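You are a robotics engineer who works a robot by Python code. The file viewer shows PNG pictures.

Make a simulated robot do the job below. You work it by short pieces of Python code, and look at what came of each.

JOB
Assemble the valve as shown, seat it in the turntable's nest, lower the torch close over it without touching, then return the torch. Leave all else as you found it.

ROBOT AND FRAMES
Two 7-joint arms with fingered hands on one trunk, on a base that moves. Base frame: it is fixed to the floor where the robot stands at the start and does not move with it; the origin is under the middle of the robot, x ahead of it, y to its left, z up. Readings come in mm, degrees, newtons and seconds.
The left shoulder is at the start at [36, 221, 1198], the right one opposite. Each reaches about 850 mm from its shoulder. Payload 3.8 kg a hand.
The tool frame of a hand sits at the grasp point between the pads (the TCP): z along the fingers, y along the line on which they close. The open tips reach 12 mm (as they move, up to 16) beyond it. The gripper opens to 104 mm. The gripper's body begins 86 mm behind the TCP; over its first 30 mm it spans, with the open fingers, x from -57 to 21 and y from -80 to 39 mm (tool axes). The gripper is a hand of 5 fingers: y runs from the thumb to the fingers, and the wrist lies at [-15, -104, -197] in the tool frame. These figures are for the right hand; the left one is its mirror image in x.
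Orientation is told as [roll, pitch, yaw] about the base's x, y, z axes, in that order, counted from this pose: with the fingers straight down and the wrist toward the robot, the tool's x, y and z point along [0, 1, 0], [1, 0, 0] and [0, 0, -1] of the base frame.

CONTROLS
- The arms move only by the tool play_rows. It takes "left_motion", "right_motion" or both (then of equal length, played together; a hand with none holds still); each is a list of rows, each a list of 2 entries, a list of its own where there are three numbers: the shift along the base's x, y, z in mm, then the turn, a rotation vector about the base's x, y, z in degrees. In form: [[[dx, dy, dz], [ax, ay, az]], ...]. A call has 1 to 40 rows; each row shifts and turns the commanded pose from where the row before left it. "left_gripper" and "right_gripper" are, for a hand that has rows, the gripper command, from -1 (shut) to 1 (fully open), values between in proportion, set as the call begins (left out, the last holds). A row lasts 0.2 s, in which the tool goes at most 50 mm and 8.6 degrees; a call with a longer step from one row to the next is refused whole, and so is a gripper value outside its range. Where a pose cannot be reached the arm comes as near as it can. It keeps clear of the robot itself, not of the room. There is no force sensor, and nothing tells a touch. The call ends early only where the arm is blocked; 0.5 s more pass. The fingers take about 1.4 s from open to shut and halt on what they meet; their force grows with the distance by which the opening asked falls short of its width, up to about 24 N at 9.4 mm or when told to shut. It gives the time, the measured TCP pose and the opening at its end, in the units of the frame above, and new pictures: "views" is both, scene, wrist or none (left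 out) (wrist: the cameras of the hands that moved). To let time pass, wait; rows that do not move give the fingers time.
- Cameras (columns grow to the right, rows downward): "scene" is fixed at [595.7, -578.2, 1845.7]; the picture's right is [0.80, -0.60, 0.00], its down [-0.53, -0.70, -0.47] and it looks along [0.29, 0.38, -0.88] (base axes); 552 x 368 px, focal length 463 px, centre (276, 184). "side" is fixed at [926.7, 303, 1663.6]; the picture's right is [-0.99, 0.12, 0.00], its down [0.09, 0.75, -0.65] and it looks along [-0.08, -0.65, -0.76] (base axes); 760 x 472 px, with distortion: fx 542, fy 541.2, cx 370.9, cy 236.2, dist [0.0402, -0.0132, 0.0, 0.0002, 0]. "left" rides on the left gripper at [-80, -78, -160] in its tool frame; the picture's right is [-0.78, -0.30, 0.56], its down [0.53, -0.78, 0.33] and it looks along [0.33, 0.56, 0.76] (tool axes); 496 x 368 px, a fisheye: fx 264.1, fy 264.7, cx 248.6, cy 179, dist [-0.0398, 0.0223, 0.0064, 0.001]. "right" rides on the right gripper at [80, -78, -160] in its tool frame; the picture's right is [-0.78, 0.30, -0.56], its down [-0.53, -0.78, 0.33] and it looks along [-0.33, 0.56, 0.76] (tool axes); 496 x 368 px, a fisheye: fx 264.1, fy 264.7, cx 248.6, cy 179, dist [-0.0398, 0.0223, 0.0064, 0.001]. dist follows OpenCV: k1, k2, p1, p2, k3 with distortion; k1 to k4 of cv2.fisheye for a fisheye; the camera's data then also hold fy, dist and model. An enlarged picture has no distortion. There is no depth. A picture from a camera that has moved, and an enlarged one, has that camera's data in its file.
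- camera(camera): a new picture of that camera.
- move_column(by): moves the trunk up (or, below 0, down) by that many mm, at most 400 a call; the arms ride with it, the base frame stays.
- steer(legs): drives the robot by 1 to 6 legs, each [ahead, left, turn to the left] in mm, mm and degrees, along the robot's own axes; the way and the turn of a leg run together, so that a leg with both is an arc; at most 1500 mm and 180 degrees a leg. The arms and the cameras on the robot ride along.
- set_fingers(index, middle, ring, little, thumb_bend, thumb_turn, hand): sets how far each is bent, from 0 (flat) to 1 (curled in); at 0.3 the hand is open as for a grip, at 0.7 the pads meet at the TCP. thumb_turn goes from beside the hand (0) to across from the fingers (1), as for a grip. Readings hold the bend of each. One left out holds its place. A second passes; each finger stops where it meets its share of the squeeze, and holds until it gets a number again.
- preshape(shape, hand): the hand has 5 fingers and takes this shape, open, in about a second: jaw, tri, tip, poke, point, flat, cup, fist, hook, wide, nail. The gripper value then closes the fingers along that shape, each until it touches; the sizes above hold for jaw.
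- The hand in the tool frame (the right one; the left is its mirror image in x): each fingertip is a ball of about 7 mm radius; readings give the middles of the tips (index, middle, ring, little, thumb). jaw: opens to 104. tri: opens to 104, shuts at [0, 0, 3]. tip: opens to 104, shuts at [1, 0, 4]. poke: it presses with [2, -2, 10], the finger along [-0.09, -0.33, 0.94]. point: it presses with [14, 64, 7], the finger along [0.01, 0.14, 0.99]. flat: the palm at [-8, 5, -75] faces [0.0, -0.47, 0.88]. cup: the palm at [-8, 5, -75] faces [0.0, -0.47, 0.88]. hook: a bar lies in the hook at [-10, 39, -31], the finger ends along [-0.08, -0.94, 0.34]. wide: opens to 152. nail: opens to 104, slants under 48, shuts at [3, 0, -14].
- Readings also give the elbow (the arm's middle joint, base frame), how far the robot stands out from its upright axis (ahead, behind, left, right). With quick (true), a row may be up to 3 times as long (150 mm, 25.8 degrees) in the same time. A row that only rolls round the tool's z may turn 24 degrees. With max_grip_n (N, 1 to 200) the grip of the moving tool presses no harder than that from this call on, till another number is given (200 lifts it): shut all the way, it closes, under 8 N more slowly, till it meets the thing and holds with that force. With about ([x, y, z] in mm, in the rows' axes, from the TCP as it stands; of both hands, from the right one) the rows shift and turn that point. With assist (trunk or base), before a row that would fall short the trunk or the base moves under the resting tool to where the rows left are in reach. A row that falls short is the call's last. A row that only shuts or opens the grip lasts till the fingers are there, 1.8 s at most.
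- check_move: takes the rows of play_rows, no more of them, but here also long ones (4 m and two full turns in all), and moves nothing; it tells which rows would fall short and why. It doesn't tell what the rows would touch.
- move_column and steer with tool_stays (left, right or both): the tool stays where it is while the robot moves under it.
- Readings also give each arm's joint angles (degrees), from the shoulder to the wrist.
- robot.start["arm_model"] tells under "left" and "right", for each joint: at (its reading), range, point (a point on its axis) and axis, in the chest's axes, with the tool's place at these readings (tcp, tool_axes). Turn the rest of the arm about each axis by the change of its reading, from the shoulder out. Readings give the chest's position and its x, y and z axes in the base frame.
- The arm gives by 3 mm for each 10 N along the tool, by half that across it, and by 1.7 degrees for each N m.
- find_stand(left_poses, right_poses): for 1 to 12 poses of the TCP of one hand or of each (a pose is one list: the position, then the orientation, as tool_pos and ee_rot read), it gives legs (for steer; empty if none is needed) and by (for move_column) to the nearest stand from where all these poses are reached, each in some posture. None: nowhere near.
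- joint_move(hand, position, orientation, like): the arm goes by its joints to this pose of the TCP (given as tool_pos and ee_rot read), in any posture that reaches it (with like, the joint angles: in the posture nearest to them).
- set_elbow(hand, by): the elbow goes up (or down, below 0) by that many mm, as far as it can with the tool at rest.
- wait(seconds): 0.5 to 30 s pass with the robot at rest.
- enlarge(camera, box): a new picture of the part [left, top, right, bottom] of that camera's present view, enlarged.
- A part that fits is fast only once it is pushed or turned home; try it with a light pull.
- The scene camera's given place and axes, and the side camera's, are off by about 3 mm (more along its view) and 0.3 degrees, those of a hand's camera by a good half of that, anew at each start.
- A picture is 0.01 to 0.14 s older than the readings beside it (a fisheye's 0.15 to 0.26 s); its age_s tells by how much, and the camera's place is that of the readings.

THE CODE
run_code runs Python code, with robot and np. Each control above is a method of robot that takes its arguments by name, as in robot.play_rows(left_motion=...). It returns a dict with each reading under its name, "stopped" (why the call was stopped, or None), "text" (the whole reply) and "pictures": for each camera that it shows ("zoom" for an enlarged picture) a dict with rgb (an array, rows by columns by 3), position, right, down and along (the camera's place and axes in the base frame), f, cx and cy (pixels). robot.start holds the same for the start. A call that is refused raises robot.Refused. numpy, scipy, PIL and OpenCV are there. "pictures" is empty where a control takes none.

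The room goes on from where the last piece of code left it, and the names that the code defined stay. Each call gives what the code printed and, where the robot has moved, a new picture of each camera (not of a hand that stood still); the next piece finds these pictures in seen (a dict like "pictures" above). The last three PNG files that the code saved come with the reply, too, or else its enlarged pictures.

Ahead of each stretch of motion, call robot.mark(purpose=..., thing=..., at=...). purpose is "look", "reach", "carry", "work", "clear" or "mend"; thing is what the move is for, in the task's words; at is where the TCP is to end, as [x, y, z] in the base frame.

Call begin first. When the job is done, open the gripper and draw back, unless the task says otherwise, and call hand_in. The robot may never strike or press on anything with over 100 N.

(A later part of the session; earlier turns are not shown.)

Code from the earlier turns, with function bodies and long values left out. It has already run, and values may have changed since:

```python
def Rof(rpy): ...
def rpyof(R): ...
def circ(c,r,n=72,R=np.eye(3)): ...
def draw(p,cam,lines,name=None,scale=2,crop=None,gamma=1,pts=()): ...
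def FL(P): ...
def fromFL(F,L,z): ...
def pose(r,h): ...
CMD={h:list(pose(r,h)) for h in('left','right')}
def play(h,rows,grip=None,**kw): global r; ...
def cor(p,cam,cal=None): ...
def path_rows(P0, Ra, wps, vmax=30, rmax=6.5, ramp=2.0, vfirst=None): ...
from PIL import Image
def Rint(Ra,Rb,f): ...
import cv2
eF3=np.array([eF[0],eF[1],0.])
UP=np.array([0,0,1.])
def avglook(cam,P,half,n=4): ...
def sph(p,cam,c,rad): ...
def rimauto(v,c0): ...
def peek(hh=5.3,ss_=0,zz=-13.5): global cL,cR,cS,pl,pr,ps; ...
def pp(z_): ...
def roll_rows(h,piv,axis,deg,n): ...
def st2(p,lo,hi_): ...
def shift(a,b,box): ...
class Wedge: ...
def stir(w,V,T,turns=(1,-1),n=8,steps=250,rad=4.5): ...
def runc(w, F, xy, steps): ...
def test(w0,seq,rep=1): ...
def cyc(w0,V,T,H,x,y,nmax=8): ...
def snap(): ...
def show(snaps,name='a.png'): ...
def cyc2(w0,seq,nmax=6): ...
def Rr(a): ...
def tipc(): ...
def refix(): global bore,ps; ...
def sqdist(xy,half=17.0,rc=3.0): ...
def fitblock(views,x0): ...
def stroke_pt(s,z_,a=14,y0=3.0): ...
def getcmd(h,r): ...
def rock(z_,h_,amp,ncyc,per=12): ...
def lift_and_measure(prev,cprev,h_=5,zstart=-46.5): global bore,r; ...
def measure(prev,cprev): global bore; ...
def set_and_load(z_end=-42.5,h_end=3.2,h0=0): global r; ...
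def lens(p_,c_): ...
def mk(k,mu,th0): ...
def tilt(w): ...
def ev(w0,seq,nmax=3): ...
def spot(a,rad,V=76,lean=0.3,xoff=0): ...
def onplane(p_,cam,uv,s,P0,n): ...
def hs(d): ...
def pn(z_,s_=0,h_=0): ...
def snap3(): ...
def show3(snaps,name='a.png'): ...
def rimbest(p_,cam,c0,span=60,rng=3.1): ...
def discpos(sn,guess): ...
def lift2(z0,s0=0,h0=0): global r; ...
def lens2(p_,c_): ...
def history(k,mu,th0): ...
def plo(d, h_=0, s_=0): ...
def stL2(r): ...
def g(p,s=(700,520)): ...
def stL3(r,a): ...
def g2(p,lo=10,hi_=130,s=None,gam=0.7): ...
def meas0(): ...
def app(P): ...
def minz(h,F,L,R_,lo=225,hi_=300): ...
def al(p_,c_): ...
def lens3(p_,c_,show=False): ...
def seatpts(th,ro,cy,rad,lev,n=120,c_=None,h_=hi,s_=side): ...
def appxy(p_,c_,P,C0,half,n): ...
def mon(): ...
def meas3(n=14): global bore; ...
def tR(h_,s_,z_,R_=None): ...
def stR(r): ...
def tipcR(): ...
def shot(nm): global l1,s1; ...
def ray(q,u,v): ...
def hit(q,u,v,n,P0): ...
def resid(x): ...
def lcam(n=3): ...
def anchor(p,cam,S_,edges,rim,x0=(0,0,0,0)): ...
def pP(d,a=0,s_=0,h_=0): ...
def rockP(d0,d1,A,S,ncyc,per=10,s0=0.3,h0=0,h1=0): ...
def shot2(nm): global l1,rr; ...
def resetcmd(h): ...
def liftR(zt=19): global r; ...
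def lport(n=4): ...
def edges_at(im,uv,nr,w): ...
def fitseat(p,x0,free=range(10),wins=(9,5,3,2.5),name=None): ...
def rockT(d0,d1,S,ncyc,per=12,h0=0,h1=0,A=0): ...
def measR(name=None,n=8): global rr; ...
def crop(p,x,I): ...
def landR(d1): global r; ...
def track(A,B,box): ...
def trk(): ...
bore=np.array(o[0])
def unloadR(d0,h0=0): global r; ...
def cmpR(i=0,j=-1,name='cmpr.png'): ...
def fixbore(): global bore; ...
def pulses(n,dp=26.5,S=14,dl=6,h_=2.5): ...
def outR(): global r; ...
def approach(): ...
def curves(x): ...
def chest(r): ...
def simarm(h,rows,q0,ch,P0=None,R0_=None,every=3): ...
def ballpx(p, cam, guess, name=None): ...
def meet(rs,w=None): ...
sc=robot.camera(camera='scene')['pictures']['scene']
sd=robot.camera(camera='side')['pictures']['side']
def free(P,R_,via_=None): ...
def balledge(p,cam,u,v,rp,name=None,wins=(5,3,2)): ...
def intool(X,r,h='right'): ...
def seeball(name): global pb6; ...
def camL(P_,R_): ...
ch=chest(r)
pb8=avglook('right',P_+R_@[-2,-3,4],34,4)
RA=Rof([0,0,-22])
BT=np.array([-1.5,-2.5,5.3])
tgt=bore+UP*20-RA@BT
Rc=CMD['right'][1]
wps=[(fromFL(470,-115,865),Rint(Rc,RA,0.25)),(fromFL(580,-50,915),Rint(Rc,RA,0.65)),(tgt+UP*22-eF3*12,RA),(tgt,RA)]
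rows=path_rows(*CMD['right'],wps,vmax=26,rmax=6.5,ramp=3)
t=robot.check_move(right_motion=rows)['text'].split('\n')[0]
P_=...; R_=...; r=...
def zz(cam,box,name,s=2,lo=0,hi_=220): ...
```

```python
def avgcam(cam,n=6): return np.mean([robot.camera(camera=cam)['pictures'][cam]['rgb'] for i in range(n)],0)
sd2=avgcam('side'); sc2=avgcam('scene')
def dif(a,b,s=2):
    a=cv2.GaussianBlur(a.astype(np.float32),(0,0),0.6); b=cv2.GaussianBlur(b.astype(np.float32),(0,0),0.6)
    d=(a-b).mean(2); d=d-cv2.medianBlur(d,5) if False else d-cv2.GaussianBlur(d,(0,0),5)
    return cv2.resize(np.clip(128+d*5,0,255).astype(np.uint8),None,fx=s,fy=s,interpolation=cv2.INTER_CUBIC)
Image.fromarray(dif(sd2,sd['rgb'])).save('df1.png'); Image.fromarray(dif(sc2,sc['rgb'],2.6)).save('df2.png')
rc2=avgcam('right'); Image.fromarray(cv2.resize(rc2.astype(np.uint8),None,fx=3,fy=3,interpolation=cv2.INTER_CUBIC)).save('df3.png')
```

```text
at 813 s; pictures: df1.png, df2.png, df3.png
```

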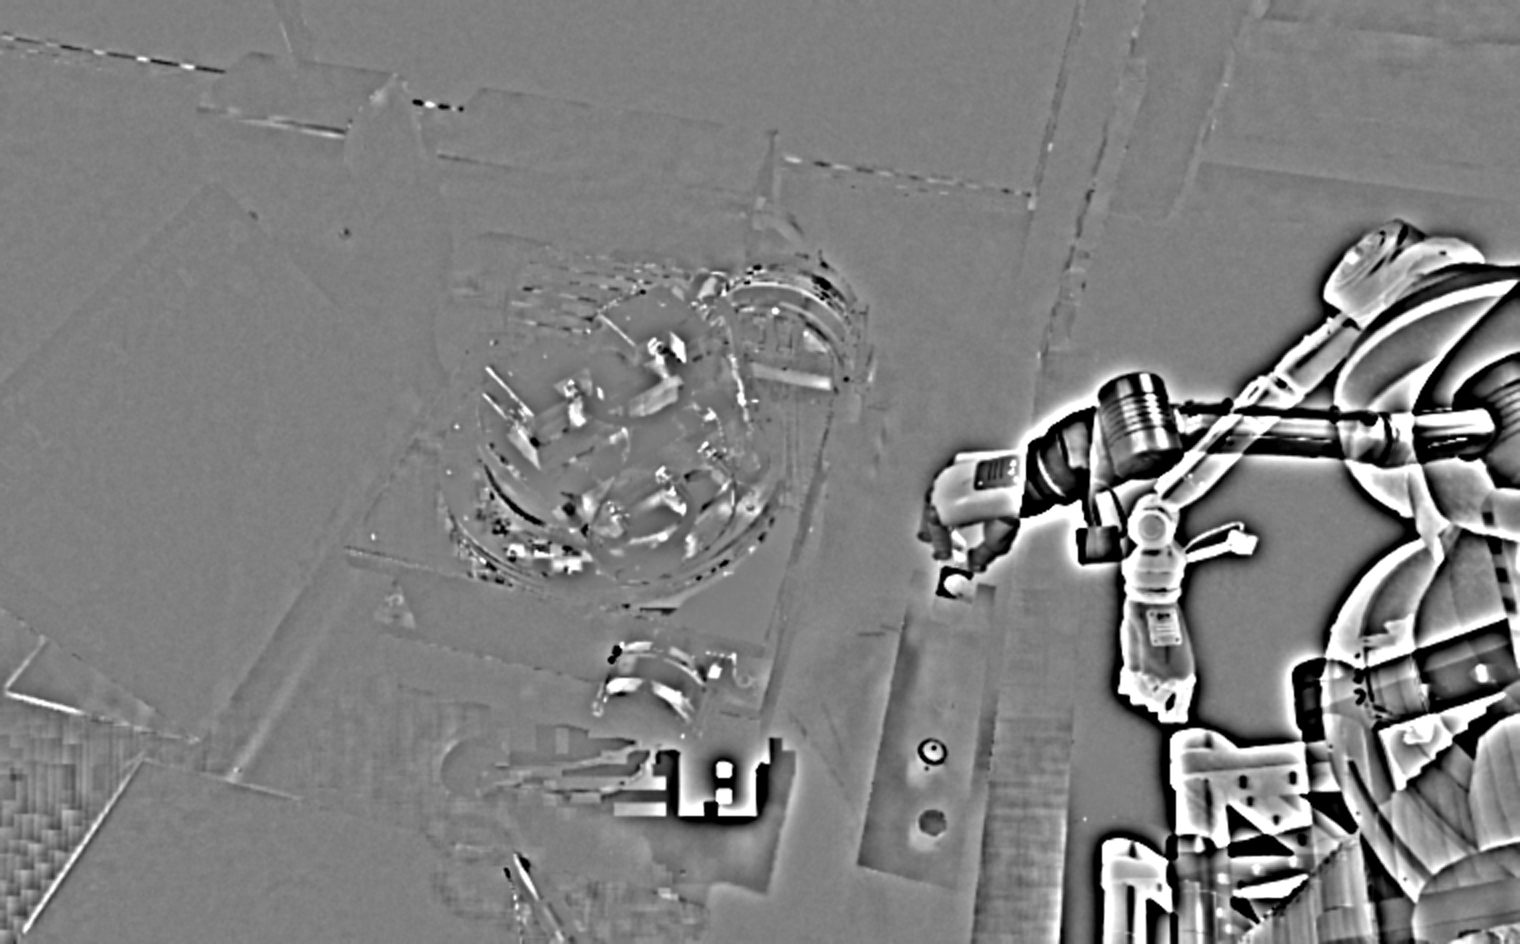

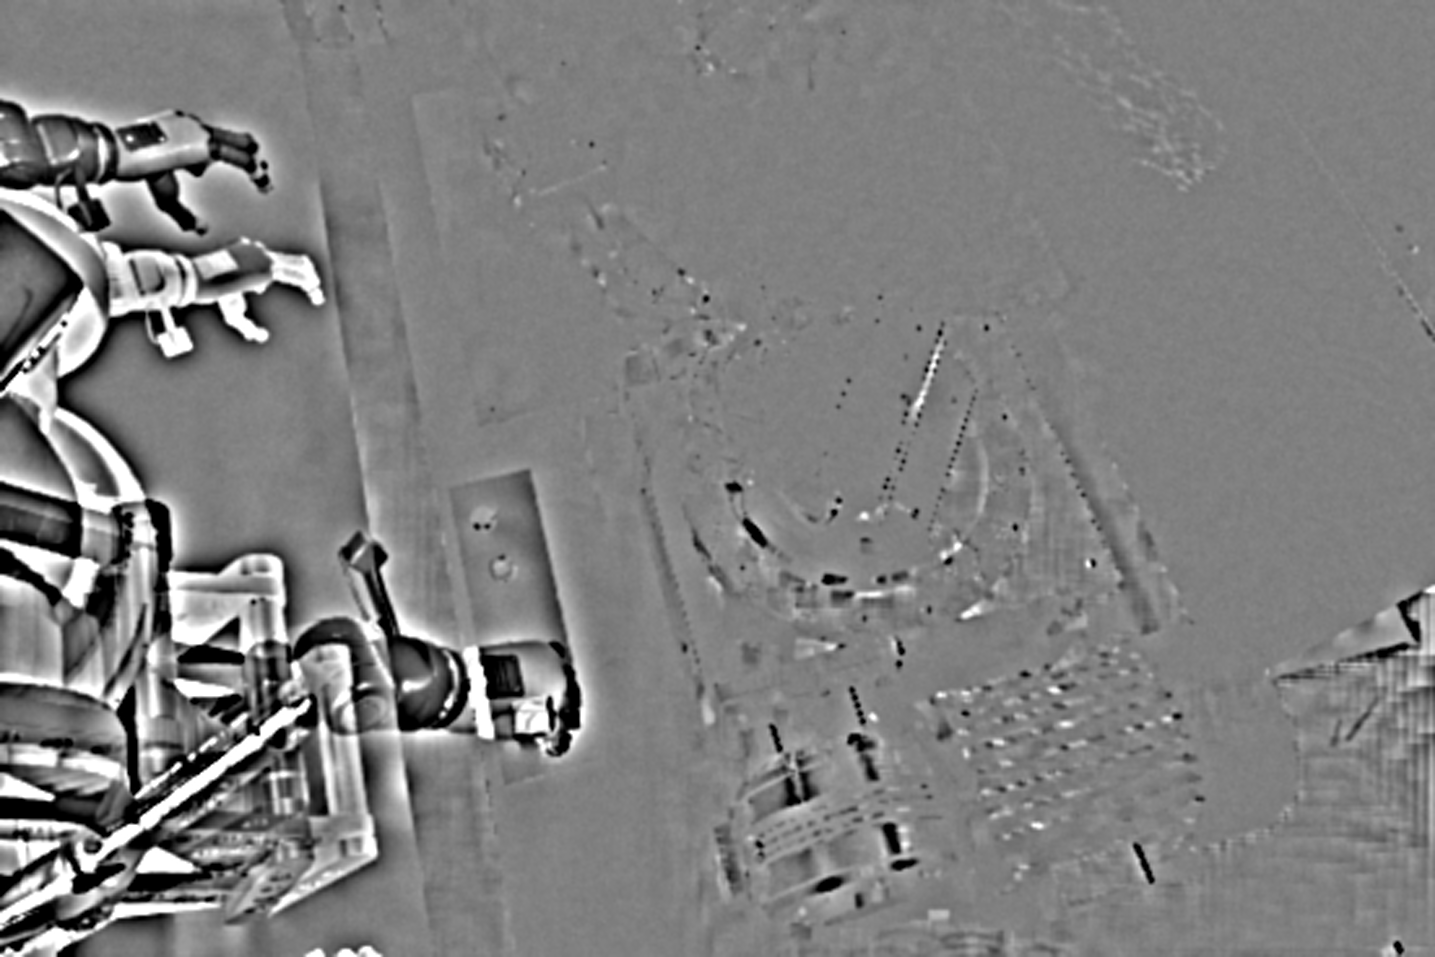

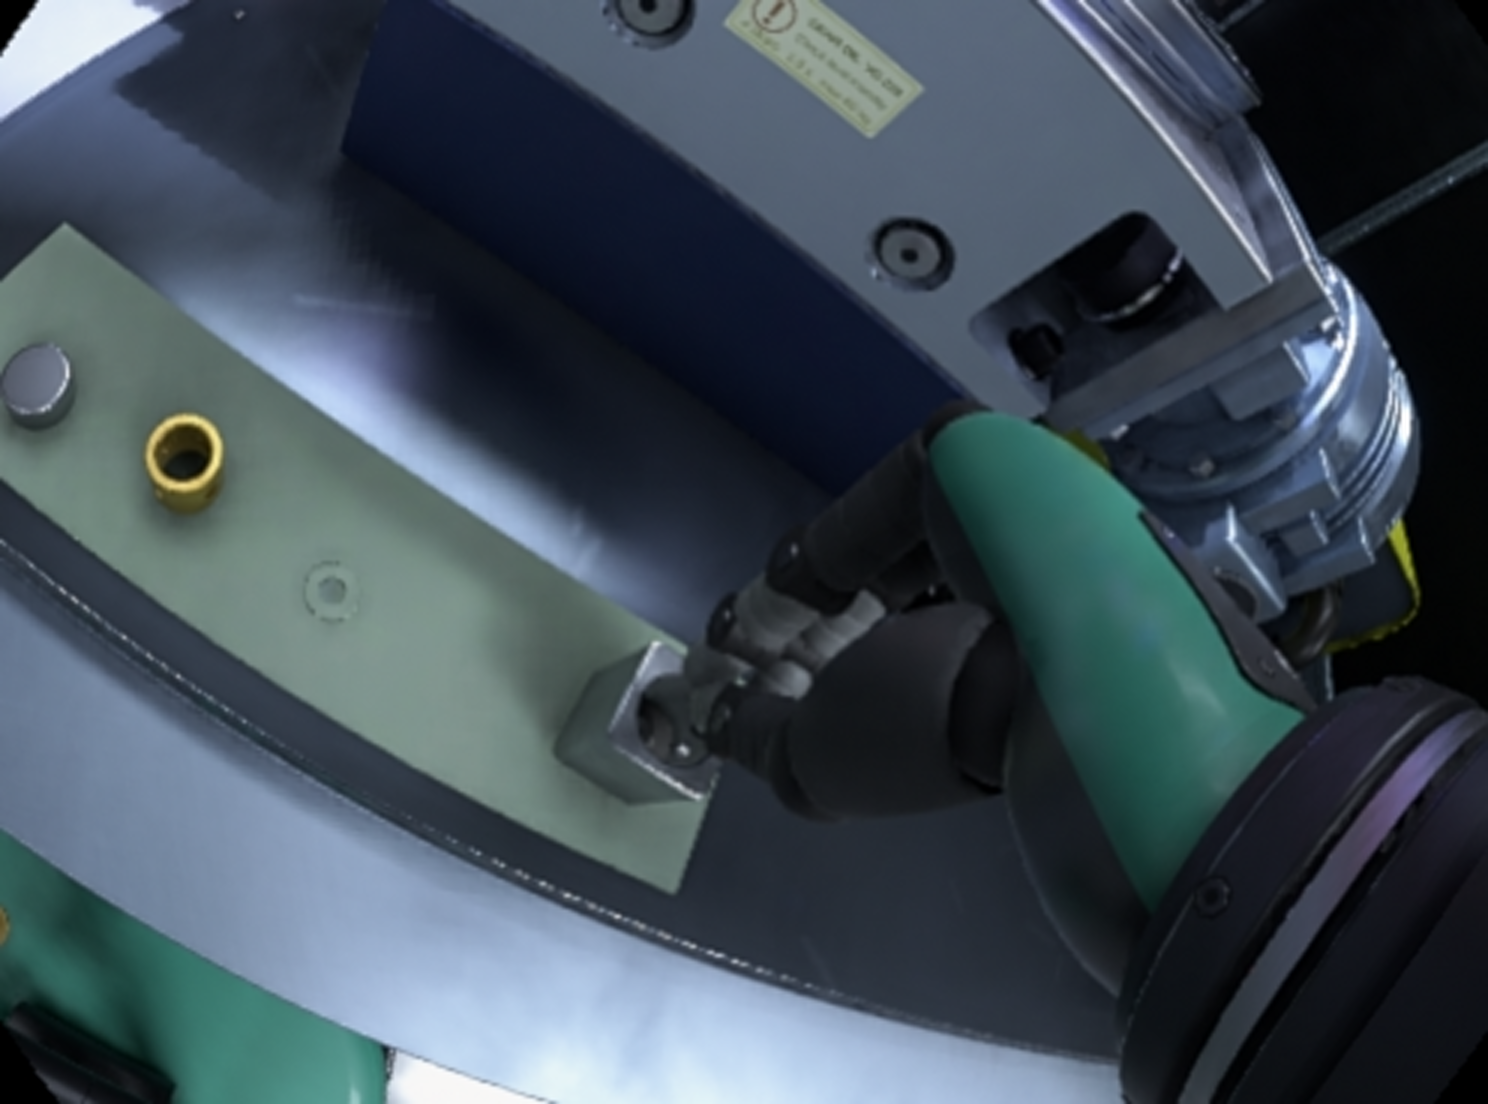

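```python
t1=zz('side',[530,80,760,223],'t1.png',2,40,220)
t2=zz('side',[530,215,760,358],'t2.png',2,40,220)
t3=zz('left',[250,130,496,368],'t3.png',2.6,0,200)
```

```text
at 813 s; pictures: t1.png, t2.png, t3.png
```

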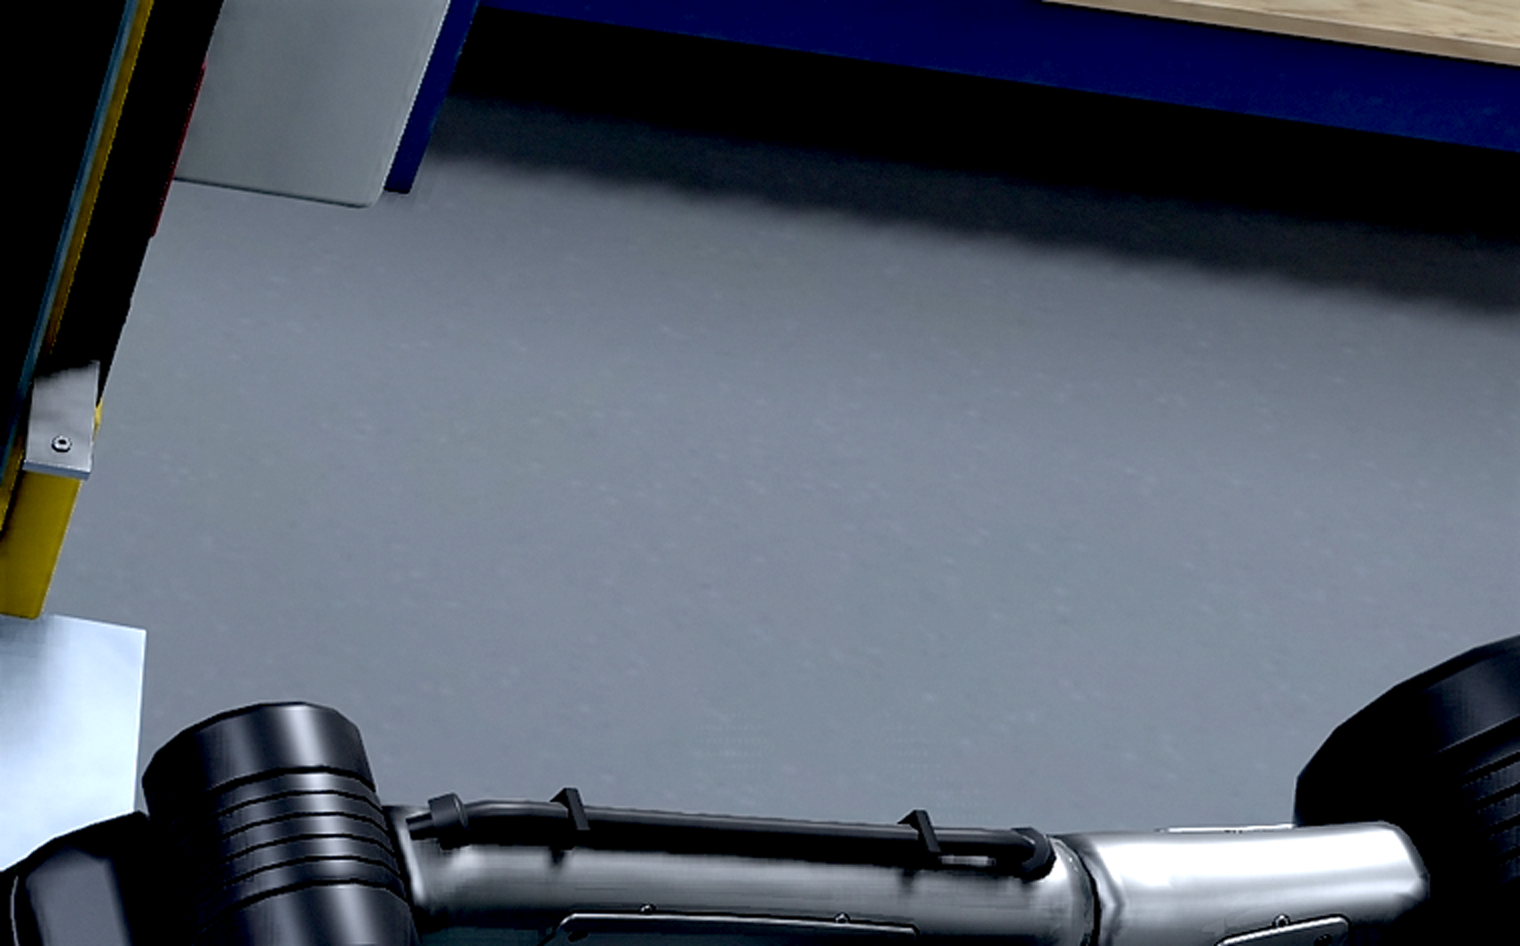

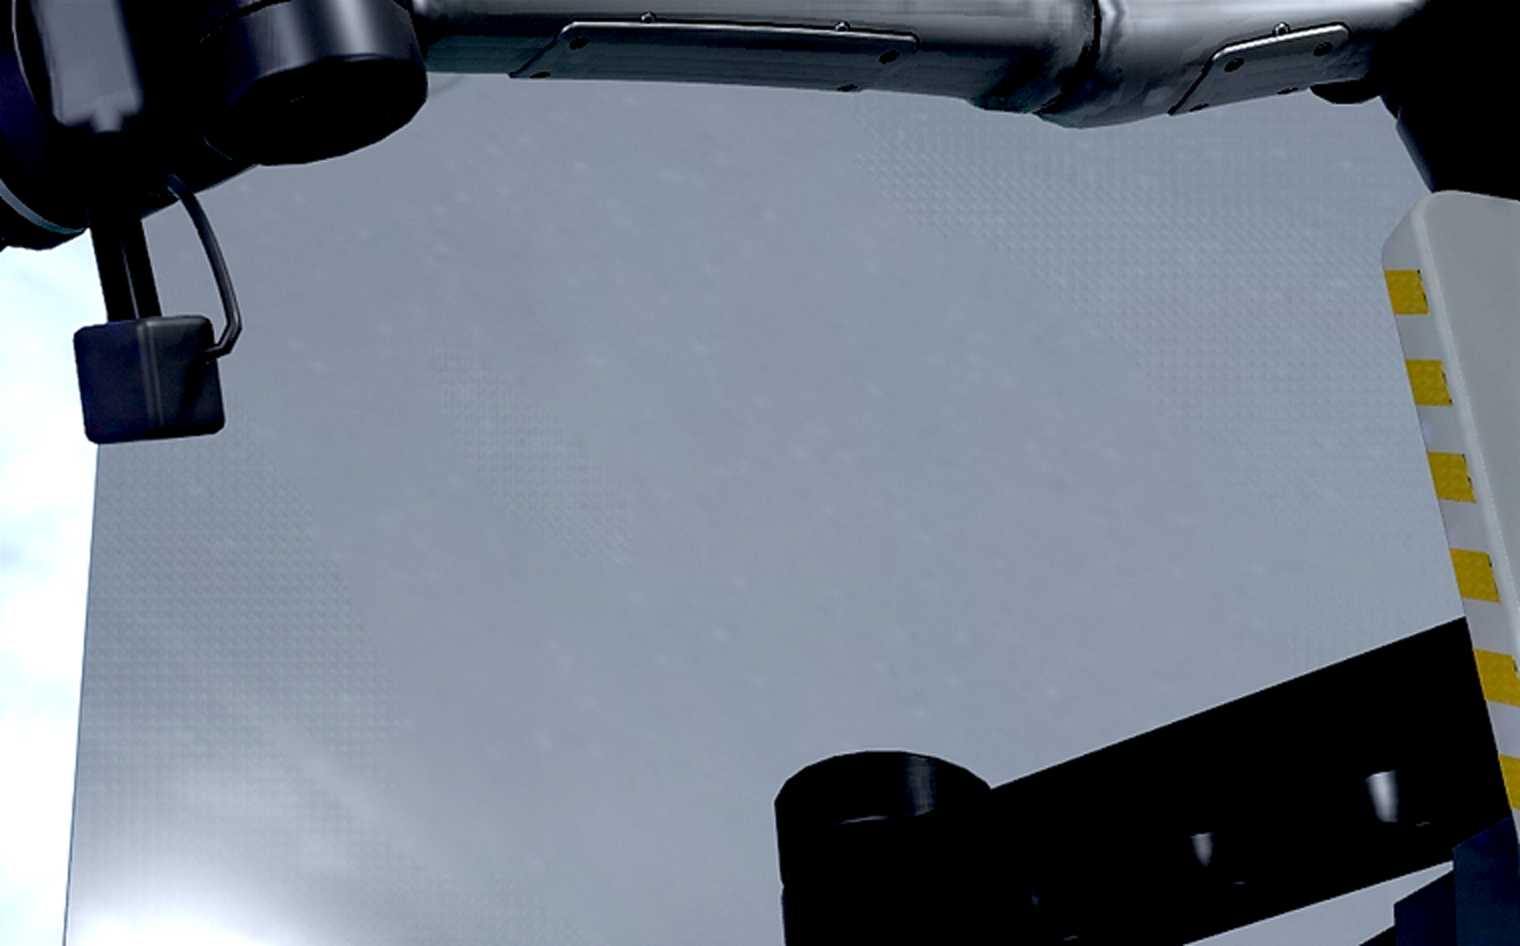

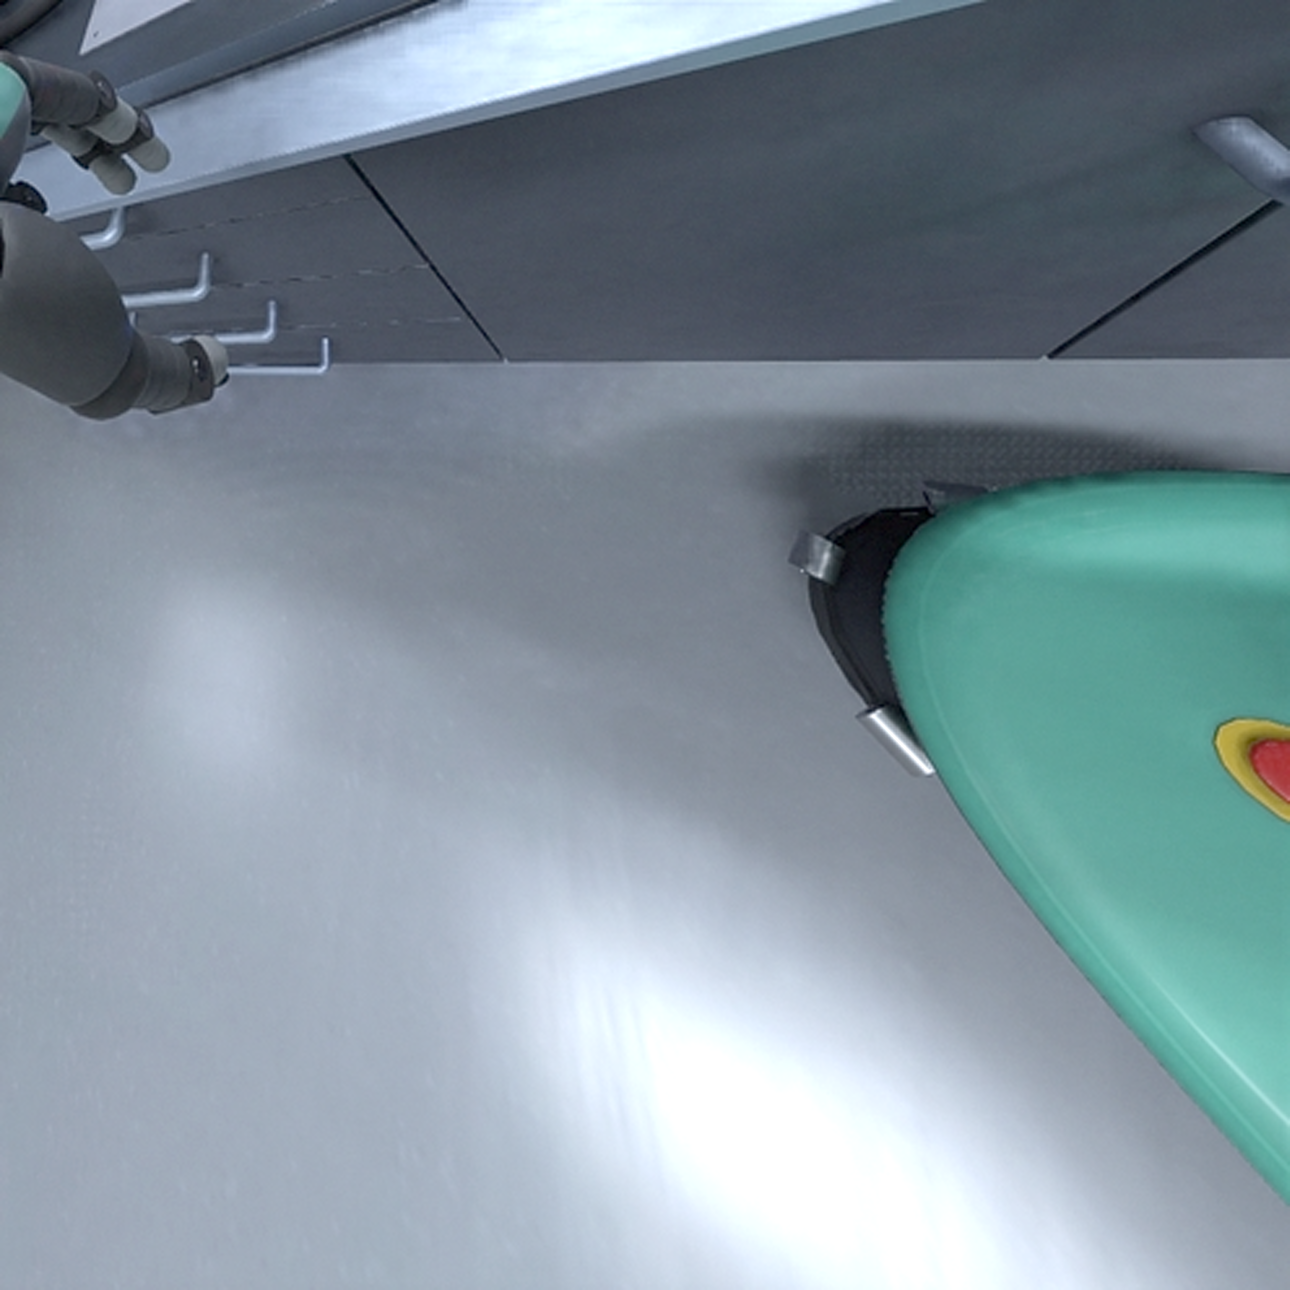

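```python
u1=zz('right',[220,150,350,280],'u1.png',2.4,0,120)
u2=zz('right',[200,230,380,368],'u2.png',2.4,0,160)
u3=zz('scene',[130,258,295,368],'u3.png',2.4,0,160)
```

```text
at 813 s; pictures: u1.png, u2.png, u3.png
```

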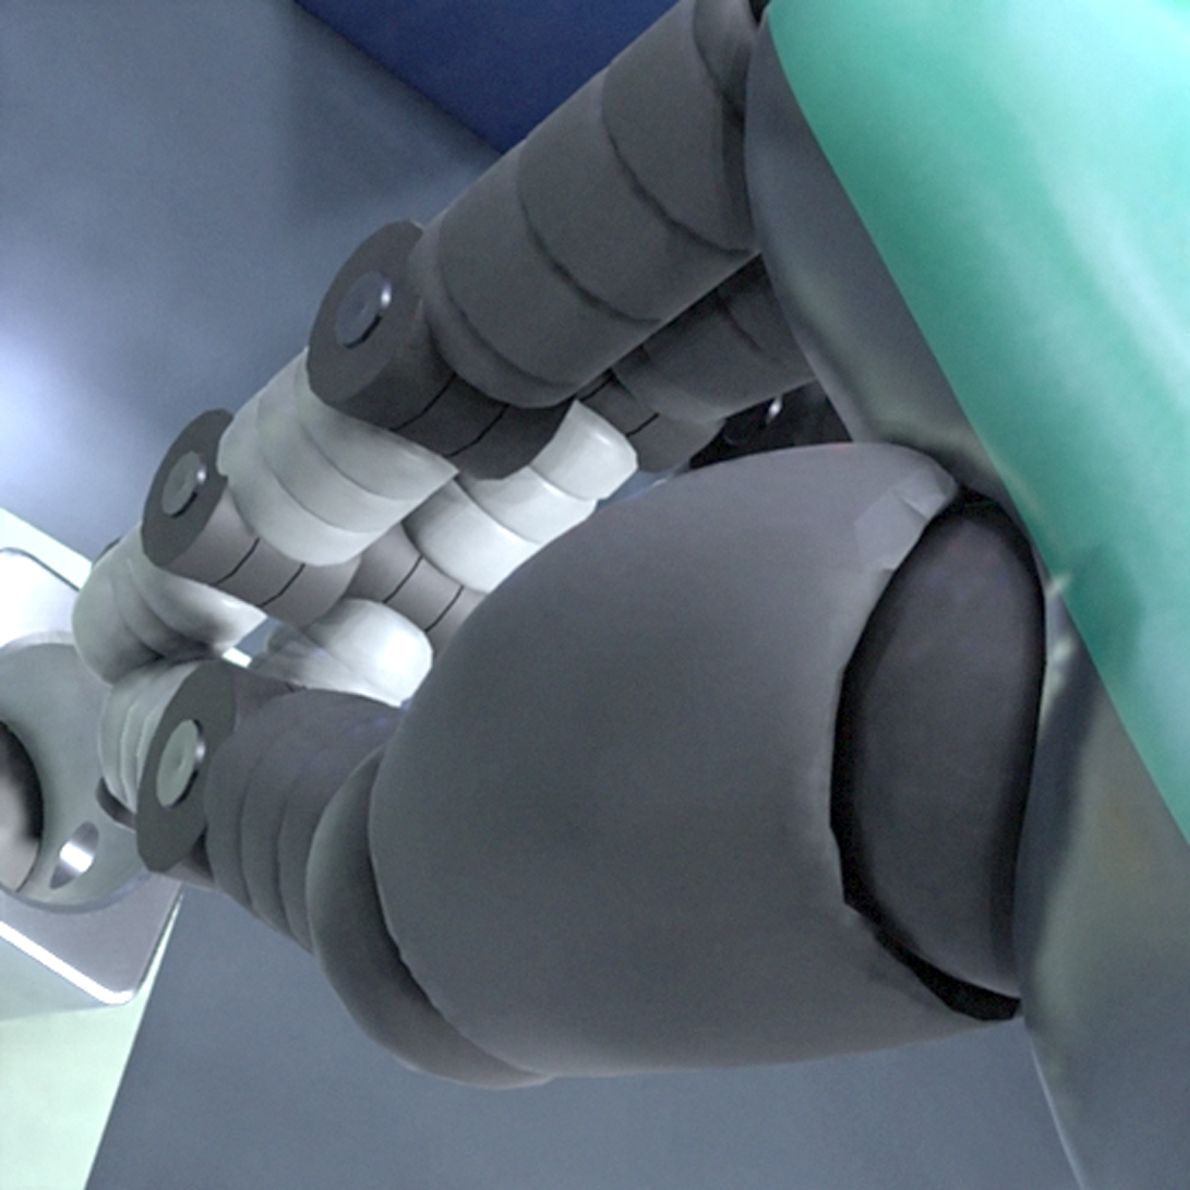

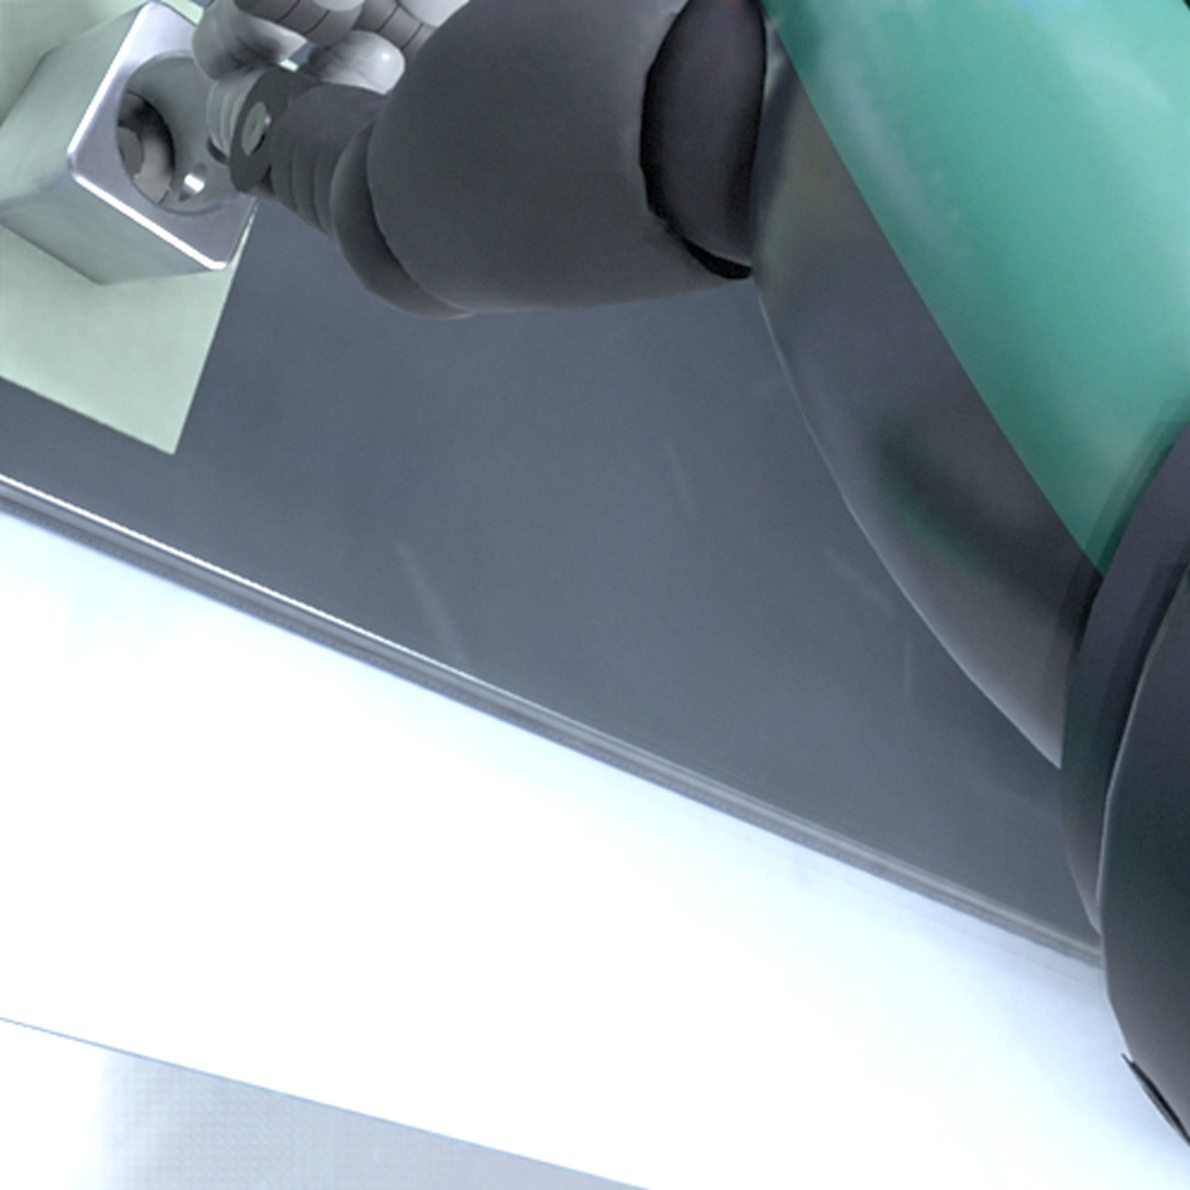

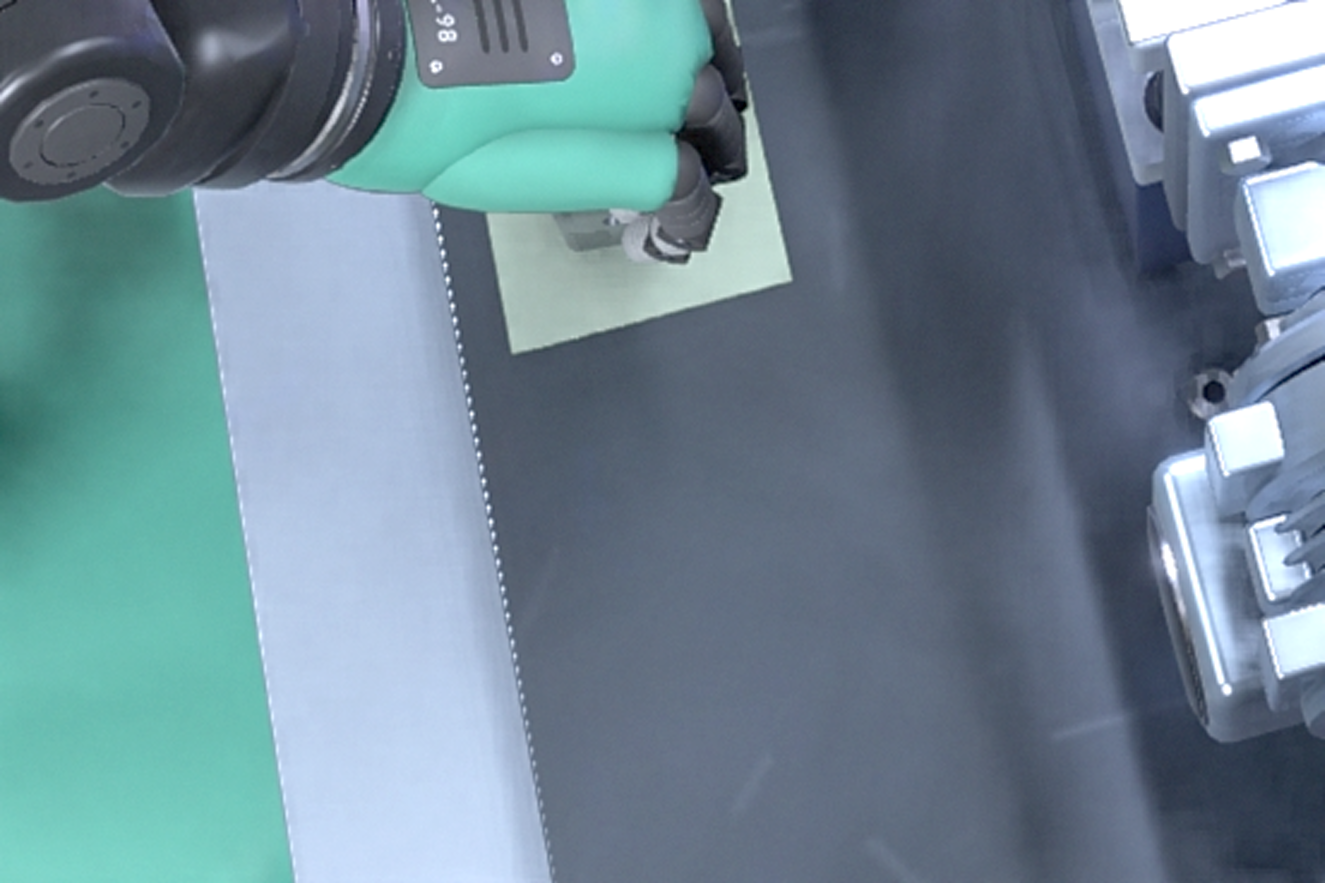

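```python
RK=Rof([0,0,-10])
wps=[(CMD['right'][0]+UP*25-eF3*20,RA),(fromFL(600,-120,890),RA),(fromFL(490,-260,830),RK)]
rows=path_rows(*CMD['right'],wps,vmax=36)
t=robot.check_move(right_motion=rows)['text'].split('\n')[0]; print(t,len(rows))
if 'every row' in t:
    robot.mark(purpose='mend',thing='fallen steel ball',at=[float(v) for v in wps[-1][0]])
    r=play('right',rows,grip=0.3)
    rc2=avgcam('right'); Image.fromarray(cv2.resize(rc2.astype(np.uint8),None,fx=3,fy=3,interpolation=cv2.INTER_CUBIC)).save('v1.png')
```

```text
every row is in reach 13
t 816.1 stop None | cmd [ 357.22 -424.38  830.  ] [  0.   0. -10.] | read [ 360.5 -426.5  831.7] [0.5, -0.1, -10.2] gap 97.5
 tips [[6.4, 56.0, 3.5], [-10.6, 57.6, 4.3], [-26.7, 56.6, 0.3], [-42.7, 54.5, -17.8], [-0.1, -57.1, 1.3]] q [-63.5, 32.2, 30.5, 112.8, 76.4, -31.1, -44.0]
at 816 s; pictures: scene, right, side, v1.png
```

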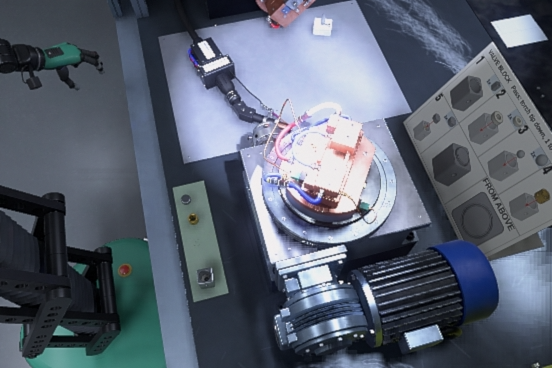

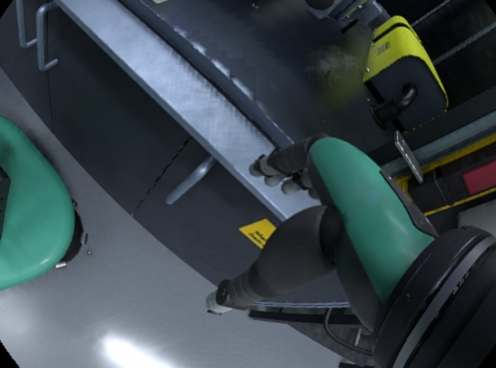

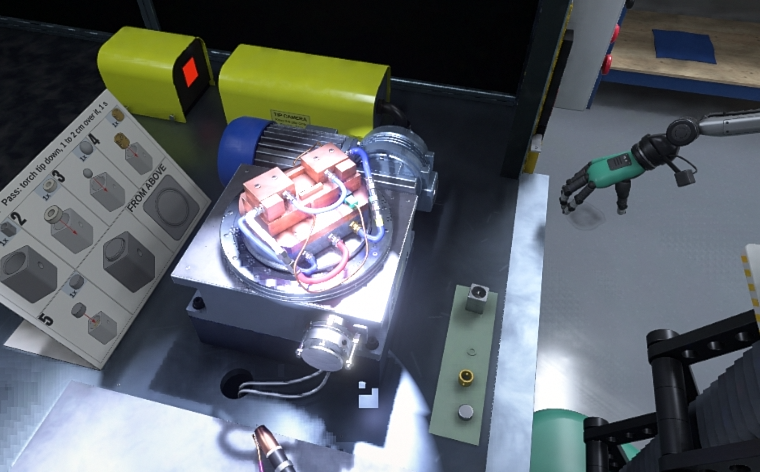

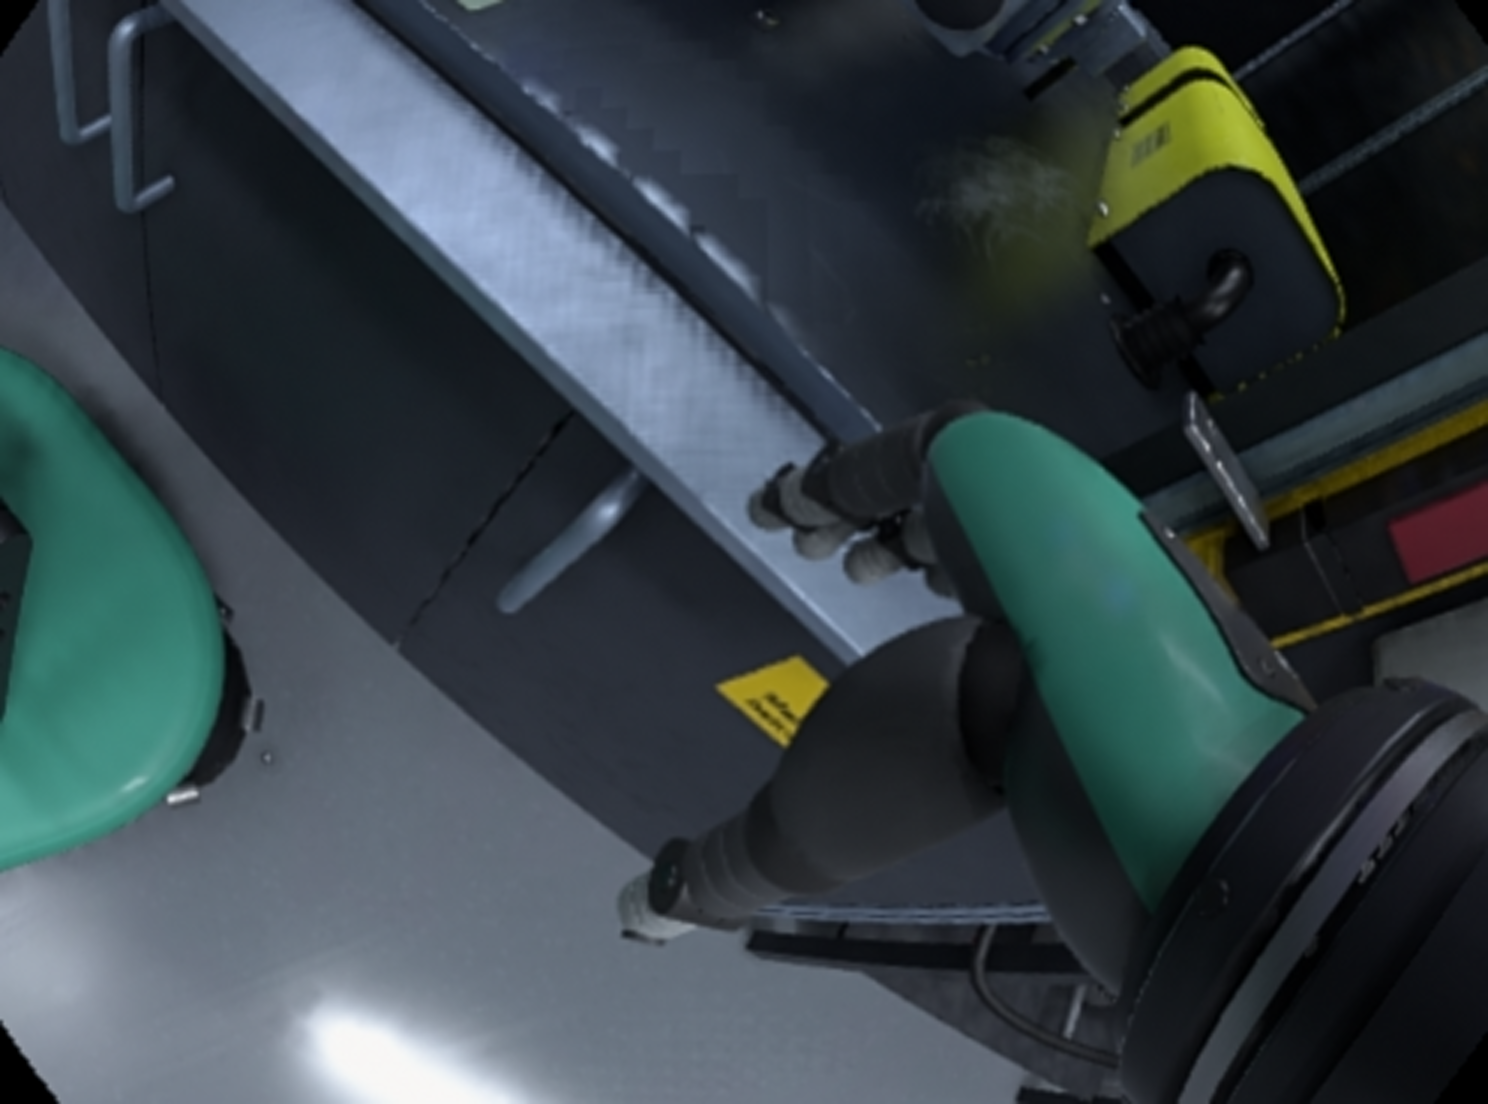

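```python
pf=robot.enlarge(camera='right',box=[64,228,114,278])['pictures']['zoom']; Image.fromarray(g2(pf,0,160,2)).save('w1.png')
q=cor(pf,'right')
im=cv2.GaussianBlur(pf['rgb'].astype(np.float32).mean(2),(0,0),2); sub=im[200:300,200:300]; iy,ix=np.unravel_index(np.argmax(sub),sub.shape); print(ix+200,iy+200)
BF=hit(q,ix+200.5,iy+200.5,UP,np.array([0,0,7.])); print(BF,FL(BF))
def fs(h,P,R_):
    o=robot.find_stand(**{h+'_poses':[[float(v) for v in P]+[float(v) for v in rpyof(R_)]]}); return o['text'].replace('\n',' | ')[:200]
for pit in(0,15,28,40,50):
    for z in(20,40,60,80,110):
        print(pit,z,fs('right',np.r_[BF[:2],z],Rof([0,pit,-22])))
```

```text
277 230
[ 369.61 -298.23    7.  ] [ 454.32 -138.37    7.  ]
0 20 legs: None | by: None
0 40 legs: None | by: None
0 60 legs: None | by: None
0 80 legs: None | by: None
0 110 legs: None | by: None
15 20 legs: None | by: None
15 40 legs: None | by: None
15 60 legs: None | by: None
15 80 legs: None | by: None
15 110 legs: None | by: None
28 20 legs: None | by: None
28 40 legs: None | by: None
28 60 legs: None | by: None
28 80 legs: None | by: None
28 110 legs: None | by: None
40 20 legs: None | by: None
40 40 legs: None | by: None
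40 60 legs: None | by: None
40 80 legs: None | by: None
40 110 legs: None | by: None
50 20 legs: None | by: None
50 40 legs: None | by: None
50 60 legs: None | by: None
50 80 legs: None | by: None
50 110 legs: None | by: None
at 816 s; pictures: scene, side, w1.png
```

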